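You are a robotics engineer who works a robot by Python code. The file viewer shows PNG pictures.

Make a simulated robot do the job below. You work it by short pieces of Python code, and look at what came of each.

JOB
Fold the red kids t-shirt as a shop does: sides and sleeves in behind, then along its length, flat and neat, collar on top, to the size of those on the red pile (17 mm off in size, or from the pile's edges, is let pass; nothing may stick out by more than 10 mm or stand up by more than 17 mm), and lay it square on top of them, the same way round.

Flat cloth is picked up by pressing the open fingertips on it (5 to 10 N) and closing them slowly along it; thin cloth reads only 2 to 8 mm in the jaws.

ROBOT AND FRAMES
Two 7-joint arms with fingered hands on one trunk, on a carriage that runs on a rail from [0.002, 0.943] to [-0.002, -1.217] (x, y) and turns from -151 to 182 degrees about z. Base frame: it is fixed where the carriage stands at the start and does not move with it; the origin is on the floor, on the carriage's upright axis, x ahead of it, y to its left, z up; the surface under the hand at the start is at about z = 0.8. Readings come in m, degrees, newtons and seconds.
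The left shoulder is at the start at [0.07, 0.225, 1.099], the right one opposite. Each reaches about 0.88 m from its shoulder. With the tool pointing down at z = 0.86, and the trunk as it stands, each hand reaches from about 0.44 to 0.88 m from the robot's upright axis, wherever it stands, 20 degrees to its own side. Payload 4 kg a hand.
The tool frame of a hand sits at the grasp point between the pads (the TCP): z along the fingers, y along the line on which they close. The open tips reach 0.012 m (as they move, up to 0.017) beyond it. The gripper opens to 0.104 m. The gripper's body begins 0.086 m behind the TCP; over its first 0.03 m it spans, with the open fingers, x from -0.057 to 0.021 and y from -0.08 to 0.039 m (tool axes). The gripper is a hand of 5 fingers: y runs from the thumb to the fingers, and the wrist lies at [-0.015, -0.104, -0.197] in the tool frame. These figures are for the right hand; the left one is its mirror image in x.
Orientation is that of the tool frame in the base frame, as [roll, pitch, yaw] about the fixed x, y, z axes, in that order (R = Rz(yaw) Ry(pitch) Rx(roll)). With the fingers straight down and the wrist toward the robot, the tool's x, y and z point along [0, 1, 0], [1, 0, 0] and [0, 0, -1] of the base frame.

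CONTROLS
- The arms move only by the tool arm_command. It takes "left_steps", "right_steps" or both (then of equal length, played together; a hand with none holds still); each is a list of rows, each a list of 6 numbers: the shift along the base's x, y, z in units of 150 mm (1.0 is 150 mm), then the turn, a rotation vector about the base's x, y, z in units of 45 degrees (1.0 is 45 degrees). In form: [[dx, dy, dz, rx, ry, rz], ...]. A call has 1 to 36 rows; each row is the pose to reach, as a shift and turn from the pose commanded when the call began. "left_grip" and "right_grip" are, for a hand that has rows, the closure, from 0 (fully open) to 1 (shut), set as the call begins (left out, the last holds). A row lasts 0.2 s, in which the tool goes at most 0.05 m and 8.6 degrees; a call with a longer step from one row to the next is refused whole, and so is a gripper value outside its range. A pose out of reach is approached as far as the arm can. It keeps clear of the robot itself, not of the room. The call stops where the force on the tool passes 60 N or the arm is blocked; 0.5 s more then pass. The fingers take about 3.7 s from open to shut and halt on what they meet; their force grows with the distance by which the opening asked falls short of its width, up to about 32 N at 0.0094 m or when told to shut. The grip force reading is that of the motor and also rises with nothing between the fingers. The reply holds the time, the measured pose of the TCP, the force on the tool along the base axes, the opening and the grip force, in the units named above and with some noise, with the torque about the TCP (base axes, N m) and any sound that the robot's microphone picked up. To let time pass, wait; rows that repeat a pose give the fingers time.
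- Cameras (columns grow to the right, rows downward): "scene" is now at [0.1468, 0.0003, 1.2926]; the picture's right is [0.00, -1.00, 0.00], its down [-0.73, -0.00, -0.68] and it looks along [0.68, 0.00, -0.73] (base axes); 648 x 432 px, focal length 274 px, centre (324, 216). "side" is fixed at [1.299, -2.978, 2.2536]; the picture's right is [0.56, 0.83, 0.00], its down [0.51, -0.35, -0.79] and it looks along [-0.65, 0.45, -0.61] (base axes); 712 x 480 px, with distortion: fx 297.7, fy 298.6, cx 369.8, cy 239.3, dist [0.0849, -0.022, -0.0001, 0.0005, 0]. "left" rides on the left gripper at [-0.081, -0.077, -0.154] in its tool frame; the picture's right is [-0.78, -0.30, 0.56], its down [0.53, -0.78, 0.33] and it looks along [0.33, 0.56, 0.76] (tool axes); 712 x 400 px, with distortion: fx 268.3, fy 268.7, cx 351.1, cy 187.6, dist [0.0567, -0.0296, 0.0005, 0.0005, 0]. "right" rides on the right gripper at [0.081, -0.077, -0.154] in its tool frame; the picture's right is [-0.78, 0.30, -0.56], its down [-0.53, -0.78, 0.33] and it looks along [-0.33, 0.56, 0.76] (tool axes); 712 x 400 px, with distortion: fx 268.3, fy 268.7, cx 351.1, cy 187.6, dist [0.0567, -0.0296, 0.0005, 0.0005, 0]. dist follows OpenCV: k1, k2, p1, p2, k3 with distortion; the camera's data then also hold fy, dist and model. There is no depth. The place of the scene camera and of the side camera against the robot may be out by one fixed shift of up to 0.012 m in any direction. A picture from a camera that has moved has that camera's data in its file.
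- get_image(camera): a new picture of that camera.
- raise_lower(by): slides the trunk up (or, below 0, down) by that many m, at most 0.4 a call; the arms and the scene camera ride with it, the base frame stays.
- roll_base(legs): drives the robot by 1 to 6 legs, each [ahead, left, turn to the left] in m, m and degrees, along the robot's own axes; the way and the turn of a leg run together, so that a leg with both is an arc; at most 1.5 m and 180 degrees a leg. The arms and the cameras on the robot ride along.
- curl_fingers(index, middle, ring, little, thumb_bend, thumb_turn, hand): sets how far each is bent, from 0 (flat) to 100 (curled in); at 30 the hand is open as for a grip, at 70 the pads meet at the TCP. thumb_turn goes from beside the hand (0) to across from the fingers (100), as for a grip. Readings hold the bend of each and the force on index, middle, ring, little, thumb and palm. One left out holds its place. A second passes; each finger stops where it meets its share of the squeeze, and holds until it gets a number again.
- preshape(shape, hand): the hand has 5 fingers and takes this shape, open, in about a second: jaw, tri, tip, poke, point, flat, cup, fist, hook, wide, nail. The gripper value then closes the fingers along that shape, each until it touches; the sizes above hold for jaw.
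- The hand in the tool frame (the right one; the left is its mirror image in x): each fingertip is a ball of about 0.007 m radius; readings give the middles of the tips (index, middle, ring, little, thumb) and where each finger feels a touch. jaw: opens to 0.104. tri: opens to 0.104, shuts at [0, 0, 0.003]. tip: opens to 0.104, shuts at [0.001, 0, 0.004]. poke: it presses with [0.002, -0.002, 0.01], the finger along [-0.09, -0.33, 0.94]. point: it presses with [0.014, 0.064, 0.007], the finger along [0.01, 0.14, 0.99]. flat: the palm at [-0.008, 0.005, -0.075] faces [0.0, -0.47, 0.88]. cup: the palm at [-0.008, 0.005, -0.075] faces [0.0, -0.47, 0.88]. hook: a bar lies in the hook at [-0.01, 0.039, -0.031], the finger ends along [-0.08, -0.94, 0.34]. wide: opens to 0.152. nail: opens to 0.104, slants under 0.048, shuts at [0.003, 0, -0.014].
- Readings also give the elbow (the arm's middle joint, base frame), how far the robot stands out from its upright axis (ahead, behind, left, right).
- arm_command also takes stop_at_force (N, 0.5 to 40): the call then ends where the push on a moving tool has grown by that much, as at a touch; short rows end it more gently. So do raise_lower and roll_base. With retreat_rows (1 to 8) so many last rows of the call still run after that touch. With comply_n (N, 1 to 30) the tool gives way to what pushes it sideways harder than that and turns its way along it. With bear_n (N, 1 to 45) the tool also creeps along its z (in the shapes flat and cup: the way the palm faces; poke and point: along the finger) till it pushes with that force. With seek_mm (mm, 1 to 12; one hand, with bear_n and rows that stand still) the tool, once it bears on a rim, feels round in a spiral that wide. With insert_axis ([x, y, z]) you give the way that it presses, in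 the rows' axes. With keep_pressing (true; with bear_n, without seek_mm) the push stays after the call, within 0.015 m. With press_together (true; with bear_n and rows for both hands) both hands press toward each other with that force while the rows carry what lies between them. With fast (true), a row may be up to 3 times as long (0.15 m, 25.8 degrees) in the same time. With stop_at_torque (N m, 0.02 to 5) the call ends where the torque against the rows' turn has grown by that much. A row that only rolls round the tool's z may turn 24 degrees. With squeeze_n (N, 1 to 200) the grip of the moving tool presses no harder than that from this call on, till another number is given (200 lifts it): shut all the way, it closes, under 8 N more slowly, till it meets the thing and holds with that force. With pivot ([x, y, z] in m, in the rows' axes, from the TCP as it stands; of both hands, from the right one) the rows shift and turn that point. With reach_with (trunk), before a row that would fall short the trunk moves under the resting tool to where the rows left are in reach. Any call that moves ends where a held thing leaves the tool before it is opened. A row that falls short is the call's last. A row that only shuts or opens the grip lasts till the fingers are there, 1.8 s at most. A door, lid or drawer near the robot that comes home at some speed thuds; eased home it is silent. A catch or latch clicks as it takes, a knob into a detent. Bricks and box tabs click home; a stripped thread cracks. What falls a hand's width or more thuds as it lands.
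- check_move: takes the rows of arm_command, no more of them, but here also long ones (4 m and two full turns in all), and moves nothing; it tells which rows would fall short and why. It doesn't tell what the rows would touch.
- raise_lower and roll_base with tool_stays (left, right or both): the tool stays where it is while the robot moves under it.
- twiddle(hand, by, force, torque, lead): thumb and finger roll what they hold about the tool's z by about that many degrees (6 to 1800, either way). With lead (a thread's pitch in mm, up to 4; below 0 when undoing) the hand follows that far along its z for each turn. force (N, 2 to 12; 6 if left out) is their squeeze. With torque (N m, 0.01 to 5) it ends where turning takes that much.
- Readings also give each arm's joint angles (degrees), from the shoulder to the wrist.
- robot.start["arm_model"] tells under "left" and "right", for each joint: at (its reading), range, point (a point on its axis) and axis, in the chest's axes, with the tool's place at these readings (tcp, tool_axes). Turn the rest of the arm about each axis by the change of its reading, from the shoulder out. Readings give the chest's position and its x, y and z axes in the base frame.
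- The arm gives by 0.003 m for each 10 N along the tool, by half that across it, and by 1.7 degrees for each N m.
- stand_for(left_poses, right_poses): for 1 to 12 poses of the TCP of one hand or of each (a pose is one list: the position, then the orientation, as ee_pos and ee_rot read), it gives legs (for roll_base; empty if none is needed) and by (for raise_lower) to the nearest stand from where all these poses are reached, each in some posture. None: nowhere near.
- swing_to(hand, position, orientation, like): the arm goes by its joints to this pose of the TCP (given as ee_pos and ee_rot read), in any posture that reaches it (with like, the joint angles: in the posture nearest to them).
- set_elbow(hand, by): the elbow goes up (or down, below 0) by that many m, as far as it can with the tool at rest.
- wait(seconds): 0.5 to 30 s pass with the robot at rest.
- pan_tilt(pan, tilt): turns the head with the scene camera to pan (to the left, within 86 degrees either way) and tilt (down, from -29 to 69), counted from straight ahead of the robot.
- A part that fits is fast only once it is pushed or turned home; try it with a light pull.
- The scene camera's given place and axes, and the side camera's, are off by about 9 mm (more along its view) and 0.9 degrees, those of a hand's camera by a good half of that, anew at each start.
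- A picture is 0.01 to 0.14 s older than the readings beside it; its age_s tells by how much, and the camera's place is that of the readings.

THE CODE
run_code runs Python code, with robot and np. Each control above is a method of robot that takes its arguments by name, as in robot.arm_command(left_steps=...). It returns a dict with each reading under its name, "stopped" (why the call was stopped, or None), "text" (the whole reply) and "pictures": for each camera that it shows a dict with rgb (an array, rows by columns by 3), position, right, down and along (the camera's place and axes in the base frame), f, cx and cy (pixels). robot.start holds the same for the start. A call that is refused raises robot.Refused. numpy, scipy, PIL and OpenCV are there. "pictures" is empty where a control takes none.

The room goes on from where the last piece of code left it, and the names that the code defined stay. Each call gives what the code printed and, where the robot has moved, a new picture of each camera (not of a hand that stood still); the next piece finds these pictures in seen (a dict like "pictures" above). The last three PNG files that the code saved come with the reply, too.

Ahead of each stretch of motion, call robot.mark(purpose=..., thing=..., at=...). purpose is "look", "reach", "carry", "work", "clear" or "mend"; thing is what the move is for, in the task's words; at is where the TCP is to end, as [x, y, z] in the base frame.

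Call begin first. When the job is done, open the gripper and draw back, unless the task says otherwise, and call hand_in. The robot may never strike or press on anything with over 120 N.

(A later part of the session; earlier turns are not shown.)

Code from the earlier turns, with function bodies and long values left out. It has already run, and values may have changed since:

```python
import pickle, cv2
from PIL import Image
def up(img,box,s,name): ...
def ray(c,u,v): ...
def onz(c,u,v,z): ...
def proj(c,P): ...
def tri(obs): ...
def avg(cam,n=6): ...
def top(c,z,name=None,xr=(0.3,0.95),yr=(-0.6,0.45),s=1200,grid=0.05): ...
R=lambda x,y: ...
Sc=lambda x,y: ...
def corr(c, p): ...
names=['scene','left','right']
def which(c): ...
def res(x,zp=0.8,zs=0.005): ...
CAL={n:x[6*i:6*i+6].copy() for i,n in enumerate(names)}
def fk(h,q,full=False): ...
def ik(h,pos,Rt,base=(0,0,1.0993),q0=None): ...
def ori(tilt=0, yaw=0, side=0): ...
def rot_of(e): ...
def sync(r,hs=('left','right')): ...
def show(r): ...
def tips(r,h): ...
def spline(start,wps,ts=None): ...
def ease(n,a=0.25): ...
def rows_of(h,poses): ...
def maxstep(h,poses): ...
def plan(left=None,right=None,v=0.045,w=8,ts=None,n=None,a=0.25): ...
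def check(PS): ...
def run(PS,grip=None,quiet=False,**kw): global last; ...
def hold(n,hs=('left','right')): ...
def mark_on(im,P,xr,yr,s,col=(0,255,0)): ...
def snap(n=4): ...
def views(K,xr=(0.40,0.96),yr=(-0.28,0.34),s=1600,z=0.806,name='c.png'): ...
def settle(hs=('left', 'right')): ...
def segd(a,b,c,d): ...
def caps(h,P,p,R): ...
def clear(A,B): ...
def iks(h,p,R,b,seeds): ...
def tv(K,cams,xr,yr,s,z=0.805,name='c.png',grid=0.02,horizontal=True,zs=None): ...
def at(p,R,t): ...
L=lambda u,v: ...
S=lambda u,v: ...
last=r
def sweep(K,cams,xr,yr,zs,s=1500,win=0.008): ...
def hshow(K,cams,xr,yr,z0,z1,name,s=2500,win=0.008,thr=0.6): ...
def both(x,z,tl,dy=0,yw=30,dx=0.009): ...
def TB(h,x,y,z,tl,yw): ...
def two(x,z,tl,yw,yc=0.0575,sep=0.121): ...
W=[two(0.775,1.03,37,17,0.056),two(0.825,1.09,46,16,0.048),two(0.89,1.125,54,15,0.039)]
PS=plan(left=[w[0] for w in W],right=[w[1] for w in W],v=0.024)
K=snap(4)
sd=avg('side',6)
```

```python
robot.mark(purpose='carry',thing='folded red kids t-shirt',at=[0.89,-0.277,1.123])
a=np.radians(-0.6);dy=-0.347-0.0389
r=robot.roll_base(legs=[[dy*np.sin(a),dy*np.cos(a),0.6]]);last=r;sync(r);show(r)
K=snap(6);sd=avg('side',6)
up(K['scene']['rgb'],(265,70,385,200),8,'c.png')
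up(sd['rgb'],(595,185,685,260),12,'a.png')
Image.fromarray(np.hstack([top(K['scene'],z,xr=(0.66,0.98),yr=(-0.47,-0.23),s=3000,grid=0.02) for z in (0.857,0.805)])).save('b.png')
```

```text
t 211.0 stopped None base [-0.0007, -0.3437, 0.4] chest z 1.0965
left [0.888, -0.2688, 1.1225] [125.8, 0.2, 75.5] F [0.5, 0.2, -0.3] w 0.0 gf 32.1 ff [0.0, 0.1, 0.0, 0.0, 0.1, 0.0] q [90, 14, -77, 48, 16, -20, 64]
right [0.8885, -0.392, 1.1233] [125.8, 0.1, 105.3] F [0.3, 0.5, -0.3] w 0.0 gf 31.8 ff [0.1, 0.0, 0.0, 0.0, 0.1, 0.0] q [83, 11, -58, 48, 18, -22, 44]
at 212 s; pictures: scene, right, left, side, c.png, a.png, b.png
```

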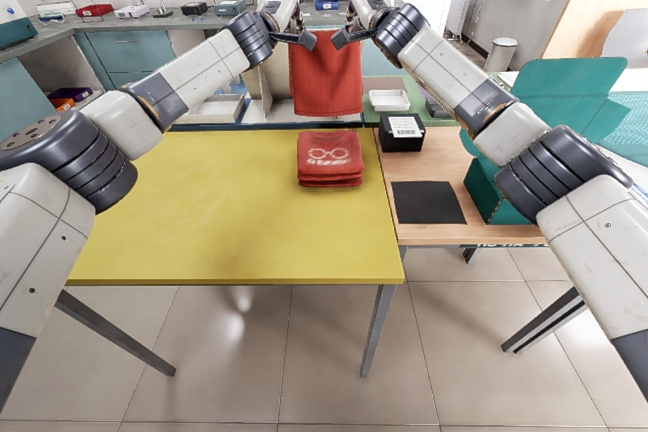

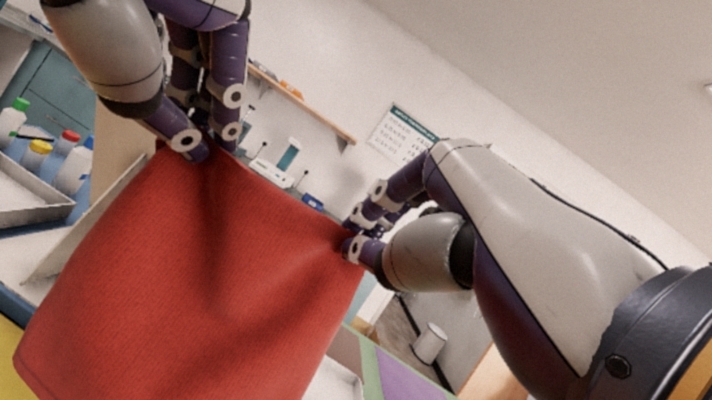

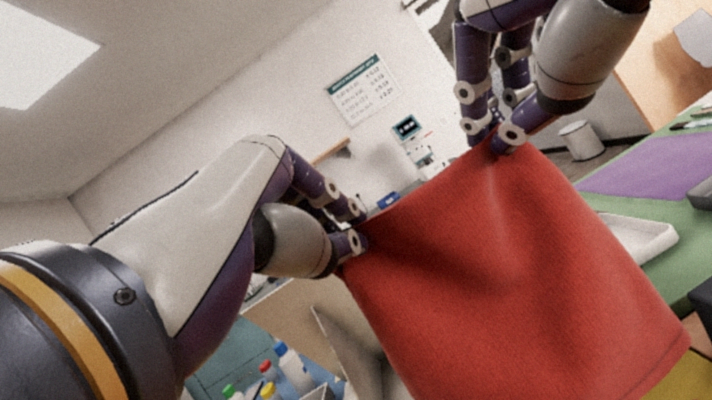

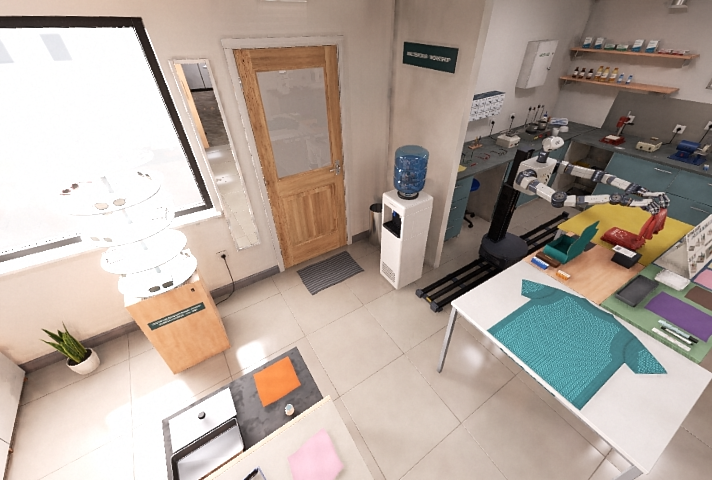

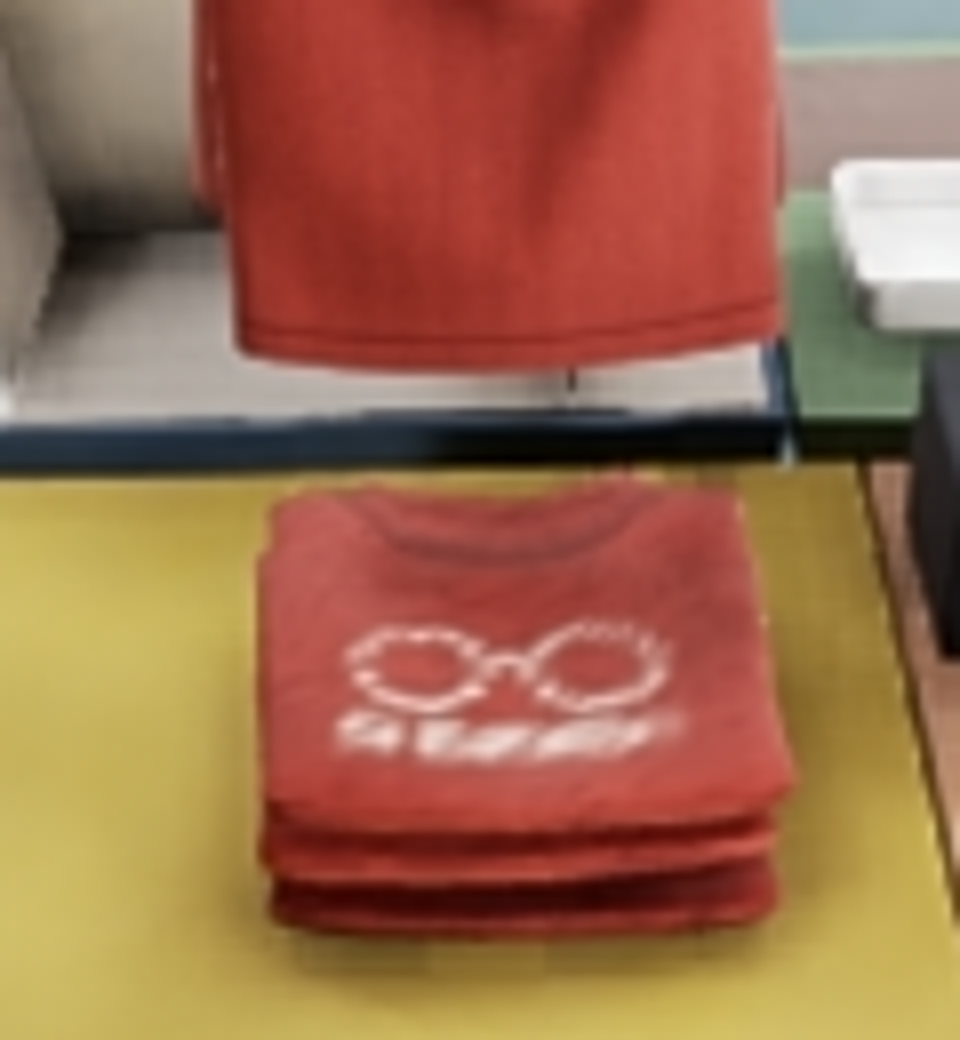

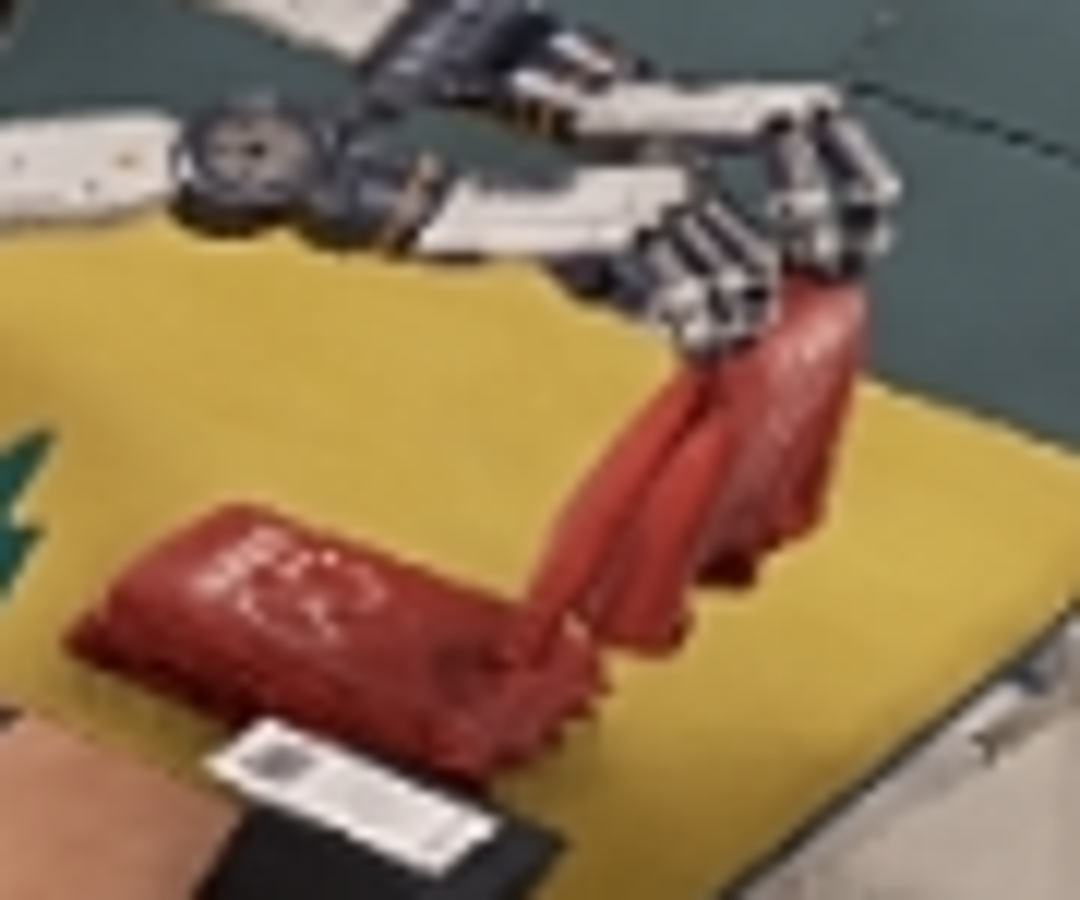

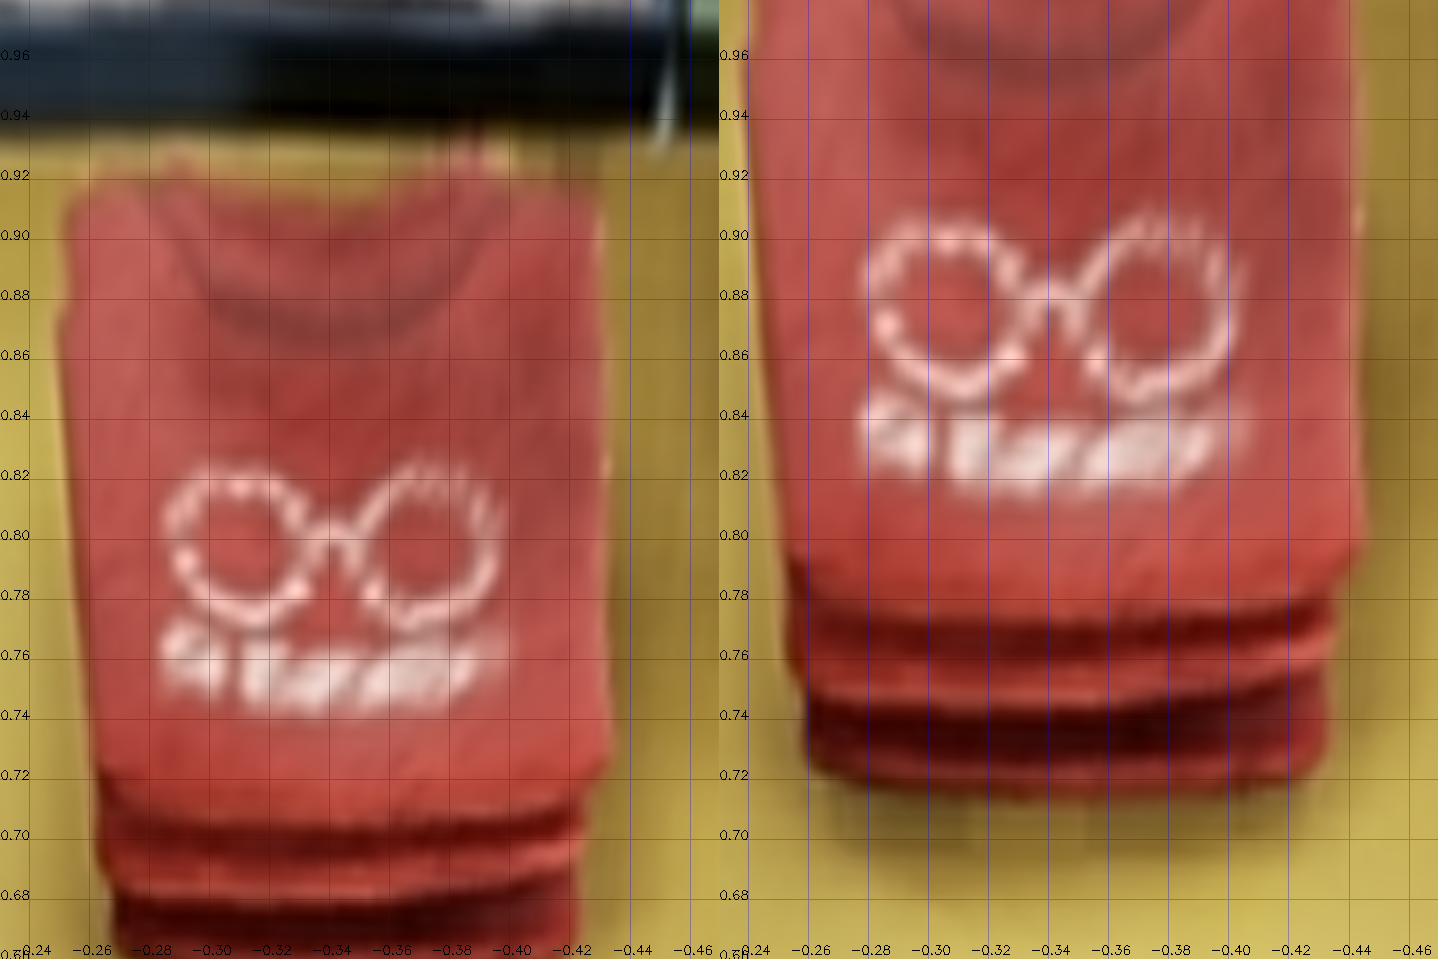

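```python
yc=-0.344
W=[two(0.908,1.085,55,15,yc+0.002),two(0.897,1.060,52,15,yc),two(0.865,1.043,45,16,yc),two(0.835,1.024,37,17,yc)]
PS=plan(left=[w[0] for w in W],right=[w[1] for w in W],v=0.014,w=4);check(PS)
robot.mark(purpose='carry',thing='folded red kids t-shirt, onto the red pile',at=[0.742,-0.284,0.885])
run(PS)
K=snap(4);sd=avg('side',6)
up(K['scene']['rgb'],(265,70,385,200),8,'c.png')
up(sd['rgb'],(590,185,680,260),12,'a.png')
Image.fromarray(np.vstack([K['left']['rgb'][0:400,180:712],K['right']['rgb'][0:400,0:532]])).resize((798,1200),Image.BICUBIC).save('b.png')
```

```text
15 rows: every row is in reach
left fingertips at the last pose, as now bent (base frame): [[0.844, -0.295, 1.026], [0.848, -0.273, 1.025], [0.843, -0.258, 1.024], [0.842, -0.243, 1.035], [0.832, -0.285, 1.017]]
right fingertips at the last pose, as now bent (base frame): [[0.844, -0.397, 1.025], [0.849, -0.413, 1.026], [0.844, -0.432, 1.023], [0.843, -0.449, 1.035], [0.833, -0.406, 1.019]]
t 216.0 stopped None base [-0.0026, -0.3382, 0.3] chest z 1.0968
left [0.8352, -0.2852, 1.0244] [143.0, -0.2, 73.1] F [0.3, -0.1, -0.1] w 0.0 gf 31.8 ff [0.0, 0.0, 0.0, 0.0, 0.0, 0.0] q [91, 20, -87, 62, 38, -31, 54]
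right [0.8358, -0.406, 1.0241] [142.8, 0.2, 106.8] F [0.4, 0.0, 0.1] w 0.0 gf 31.4 ff [0.1, 0.0, 0.0, 0.1, 0.0, 0.1] q [79, 20, -65, 63, 33, -38, 38]
  > left joints allow a turn about the tool's z of: [10.0, -90.0]
  > right joints allow a turn about the tool's z of: [90.0, -20.0]
at 216 s; pictures: scene, right, left, side, c.png, a.png, b.png
```

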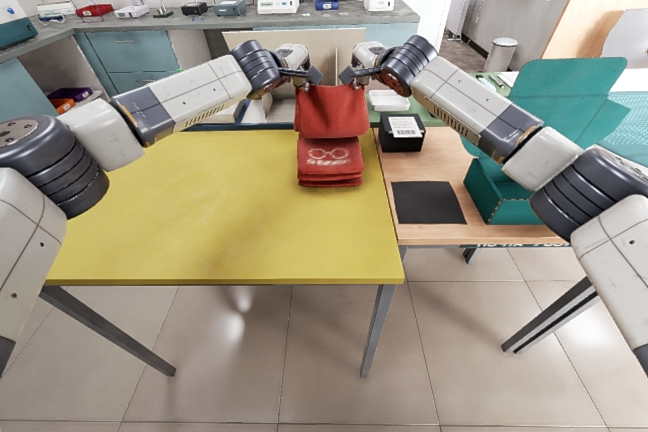

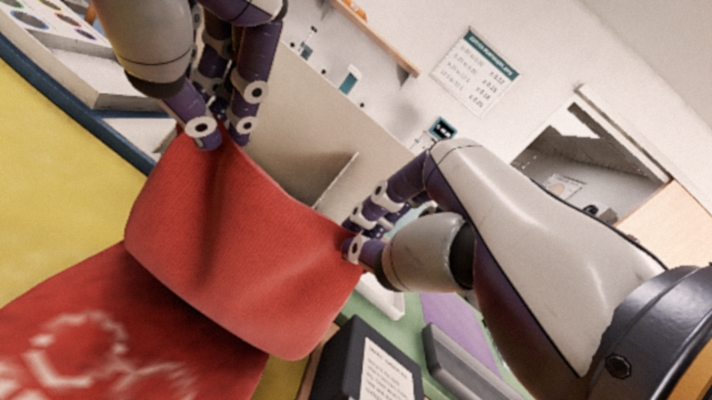

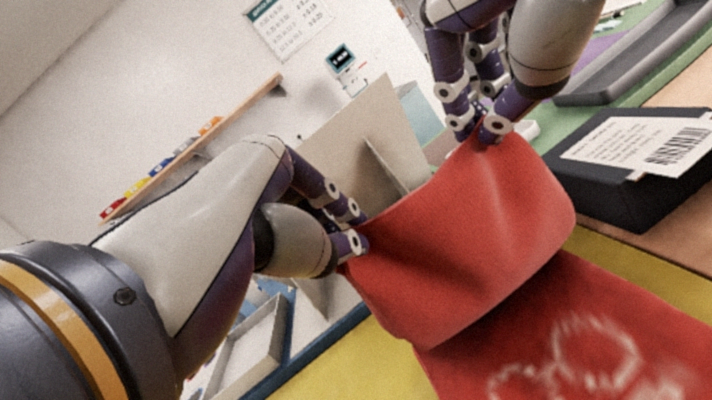

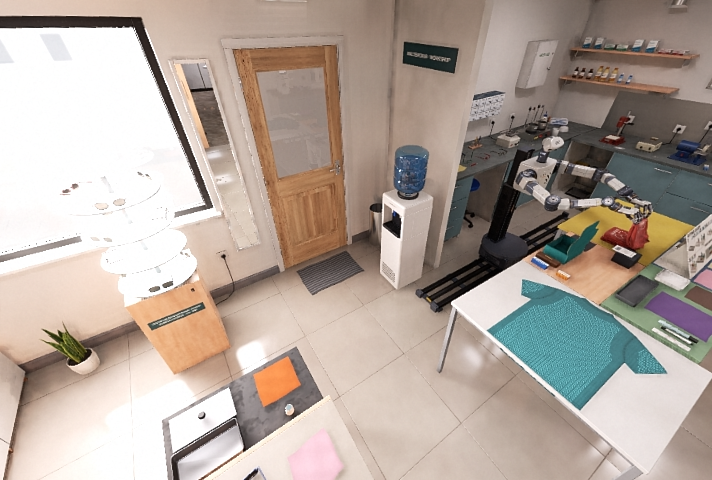

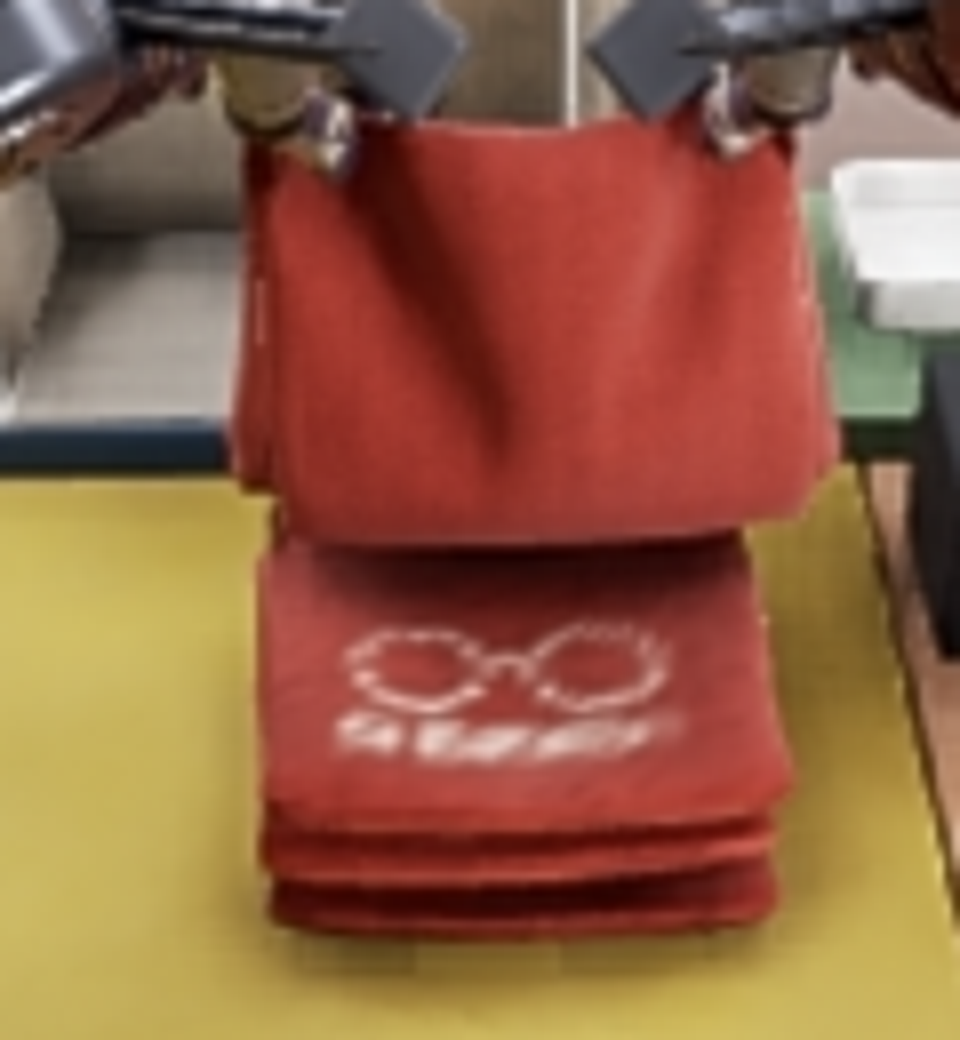

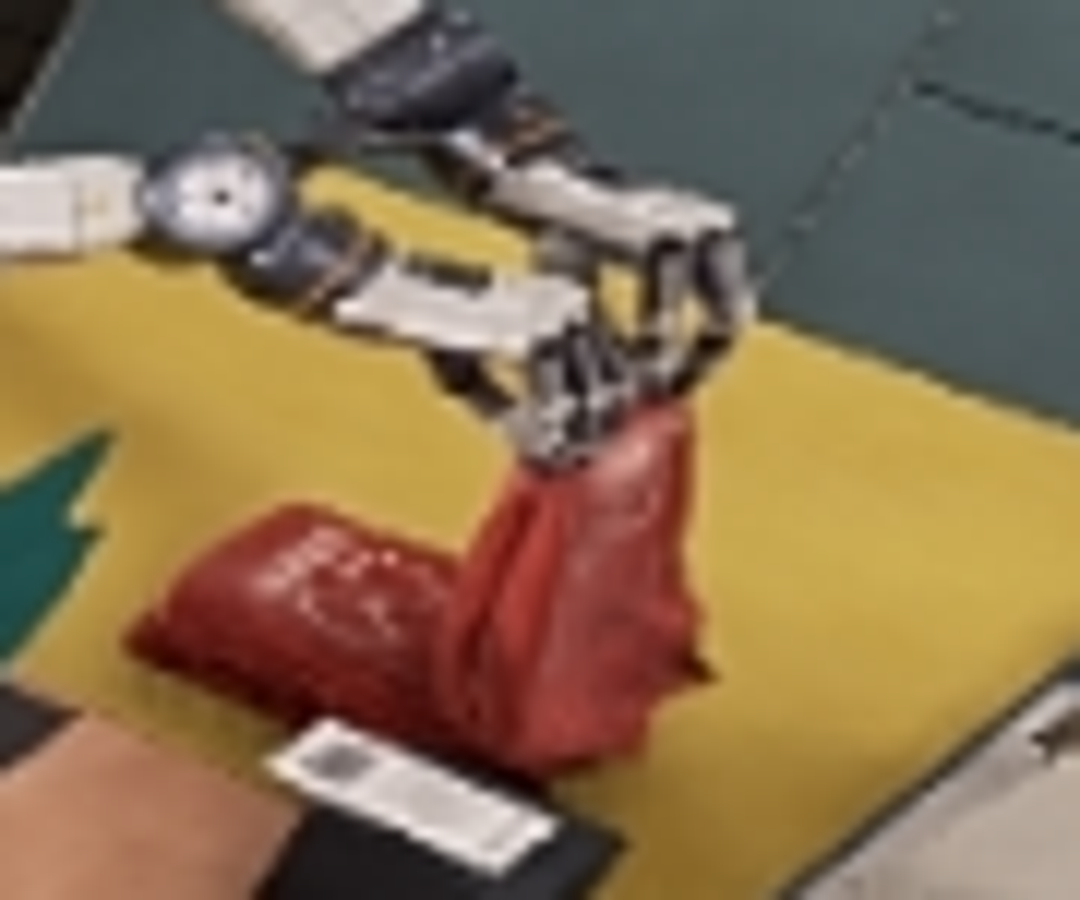

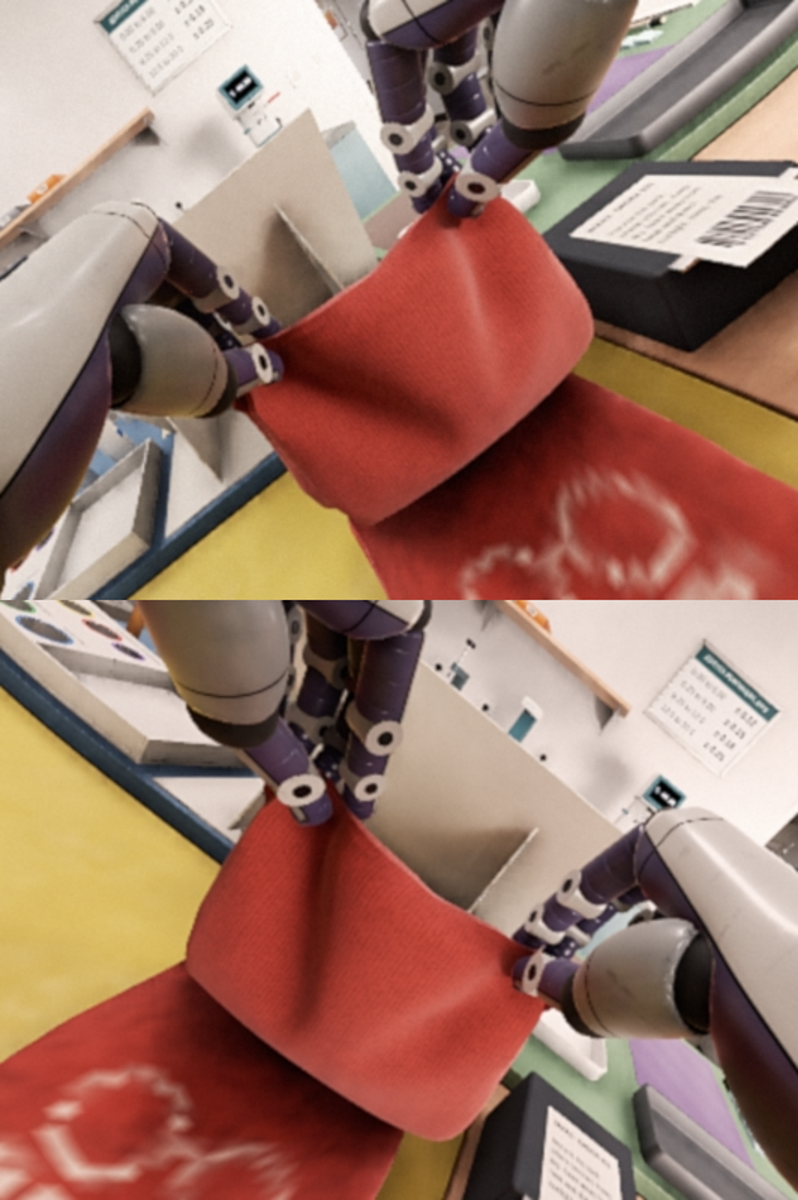

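```python
K=snap(6)
S=lambda u,v:(265+u/8-.5,70+v/8-.5)
print('cams',[np.round(K[n]['position'],3) for n in names])
print('left low corner',tri([(K['left'],180+335/1.5,508/1.5),(K['scene'],*S(245,490))]))
def front(c,x,yr=(-0.49,-0.21),zr=(0.80,1.05),s=2000):
    H=int((zr[1]-zr[0])*s);W=int((yr[1]-yr[0])*s)
    Zz=zr[1]-(np.arange(H)+.5)/s;Y=yr[1]-(np.arange(W)+.5)/s
    ZZ,YY=np.meshgrid(Zz,Y,indexing='ij');uv=proj(c,np.stack([np.full_like(ZZ,x),YY,ZZ],-1)).astype(np.float32)
    im=cv2.remap(c['rgb'],uv[...,0],uv[...,1],cv2.INTER_CUBIC);ov=im.copy()
    for z in np.arange(zr[0],zr[1],.02): r=int((zr[1]-z)*s);cv2.line(ov,(0,r),(W,r),(0,0,255),1);cv2.putText(im,'%.2f'%z,(0,r),0,.4,(0,0,0),1)
    for y in np.arange(np.ceil(yr[0]/.02)*.02,yr[1],.02): r=int((yr[1]-y)*s);cv2.line(ov,(r,0),(r,H),(0,0,255),1);cv2.putText(im,'%d'%round(-y*100),(r-8,H-5),0,.4,(255,255,255),1)
    return cv2.addWeighted(ov,.25,im,.75,0)
Image.fromarray(np.vstack([np.hstack([front(K[n],x) for n in ('scene','left','right')]) for x in (0.83,0.87)])).save('a.png')
Image.fromarray(np.hstack([top(K[n],0.857,xr=(0.68,0.98),yr=(-0.47,-0.22),s=2200,grid=0.02) for n in ('scene','left','right')])).save('b.png')
sd=avg('side',12);up(sd['rgb'],(615,212,660,256),22,'c.png')
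```

```text
cams [array([ 0.146, -0.342,  1.285]), array([ 0.659, -0.318,  1.103]), array([ 0.666, -0.373,  1.1  ])]
left low corner (array([ 0.88121111, -0.24732367,  0.87913453]), [array([-1.8,  0.5]), array([0.6, 0.2])])
at 216 s; pictures: a.png, b.png, c.png
```

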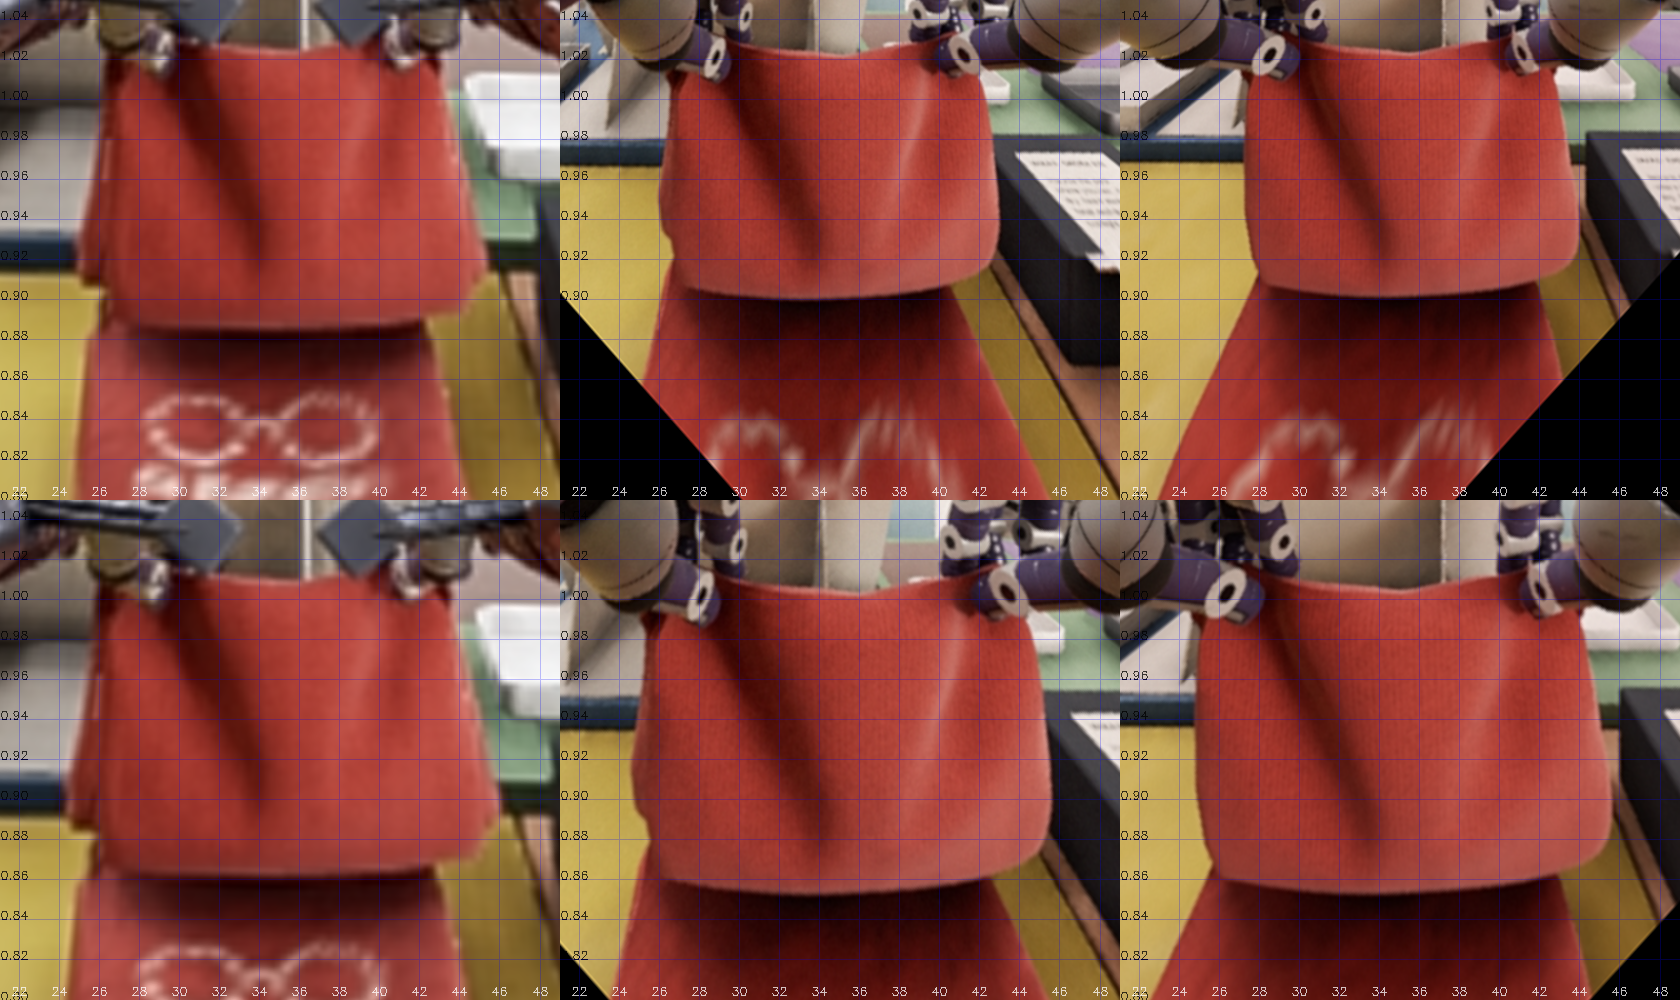

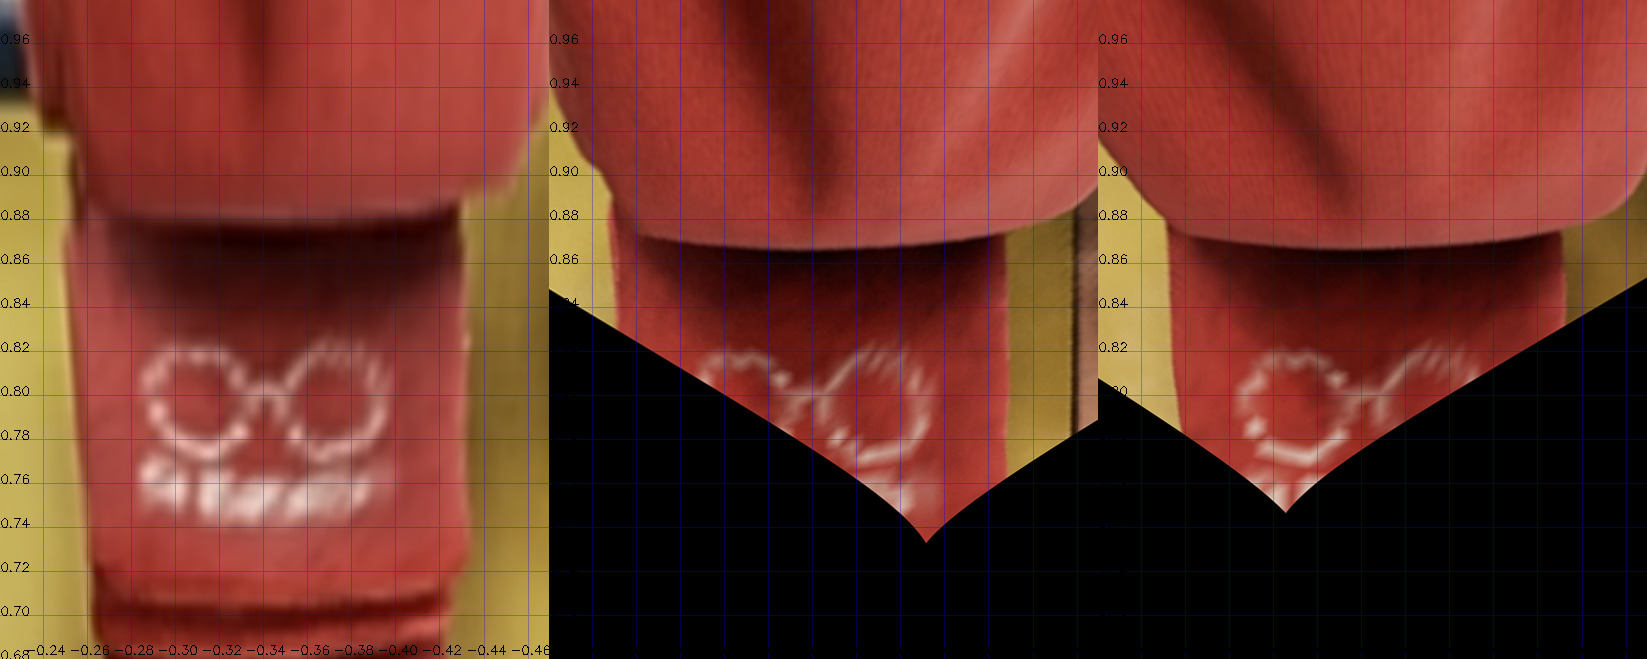

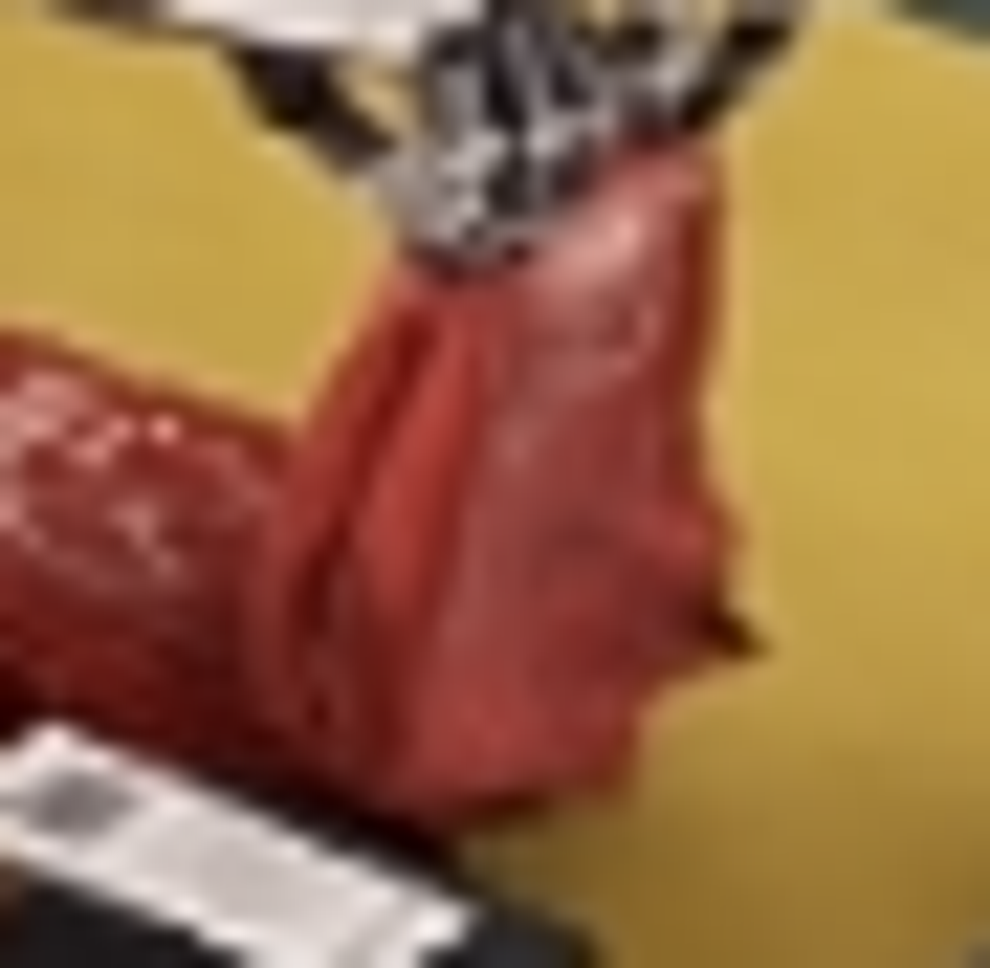

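```python
def two2(x,z,tl,yw,yc,sep=0.124,dx=0,dz=0):
    return ((x+dx/2,yc+sep/2,z+dz/2),ori(tl,-yw,0)),((x-dx/2,yc-sep/2,z-dz/2),ori(tl,yw,0))
sync(last)
W=[two2(0.830,1.021,35,17.5,-0.331,0.124),two2(0.80,0.993,28,19,-0.333,0.126),two2(0.772,0.955,20,21,-0.338,0.126)]
PS=plan(left=[w[0] for w in W],right=[w[1] for w in W],v=0.014,w=4);check(PS)
robot.mark(purpose='carry',thing='folded red kids t-shirt, onto the red pile',at=[0.742,-0.284,0.885])
run(PS)
K=snap(4);sd=avg('side',8)
up(K['scene']['rgb'],(265,80,395,200),8,'c.png')
up(sd['rgb'],(595,205,660,260),16,'a.png')
Image.fromarray(np.vstack([K['left']['rgb'][0:400,180:712],K['right']['rgb'][0:400,0:532]])).resize((798,1200),Image.BICUBIC).save('b.png')
```

```text
11 rows: every row is in reach
left fingertips at the last pose, as now bent (base frame): [[0.78, -0.285, 0.953], [0.785, -0.264, 0.953], [0.782, -0.248, 0.955], [0.785, -0.235, 0.967], [0.767, -0.274, 0.949]]
right fingertips at the last pose, as now bent (base frame): [[0.779, -0.392, 0.952], [0.786, -0.407, 0.955], [0.782, -0.426, 0.954], [0.785, -0.442, 0.967], [0.768, -0.401, 0.95]]
t 218.8 stopped None base [-0.0026, -0.3382, 0.3] chest z 1.0966
left [0.772, -0.2747, 0.9554] [160.0, 0.3, 68.9] F [0.3, -0.6, 0.0] w 0.0 gf 32.3 ff [0.0, 0.0, 0.0, 0.0, 0.0, 0.0] q [93, 25, -94, 71, 60, -39, 40]
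right [0.7714, -0.4008, 0.9551] [160.4, -0.3, 111.3] F [0.5, 0.3, 0.1] w 0.0 gf 31.8 ff [0.0, 0.1, 0.1, 0.0, 0.1, 0.0] q [79, 23, -68, 71, 49, -51, 30]
  > left joints allow a turn about the tool's z of: [10.0, -100.0]
  > right joints allow a turn about the tool's z of: [100.0, -70.0]
at 223 s; pictures: scene, right, left, side, c.png, a.png, b.png
```

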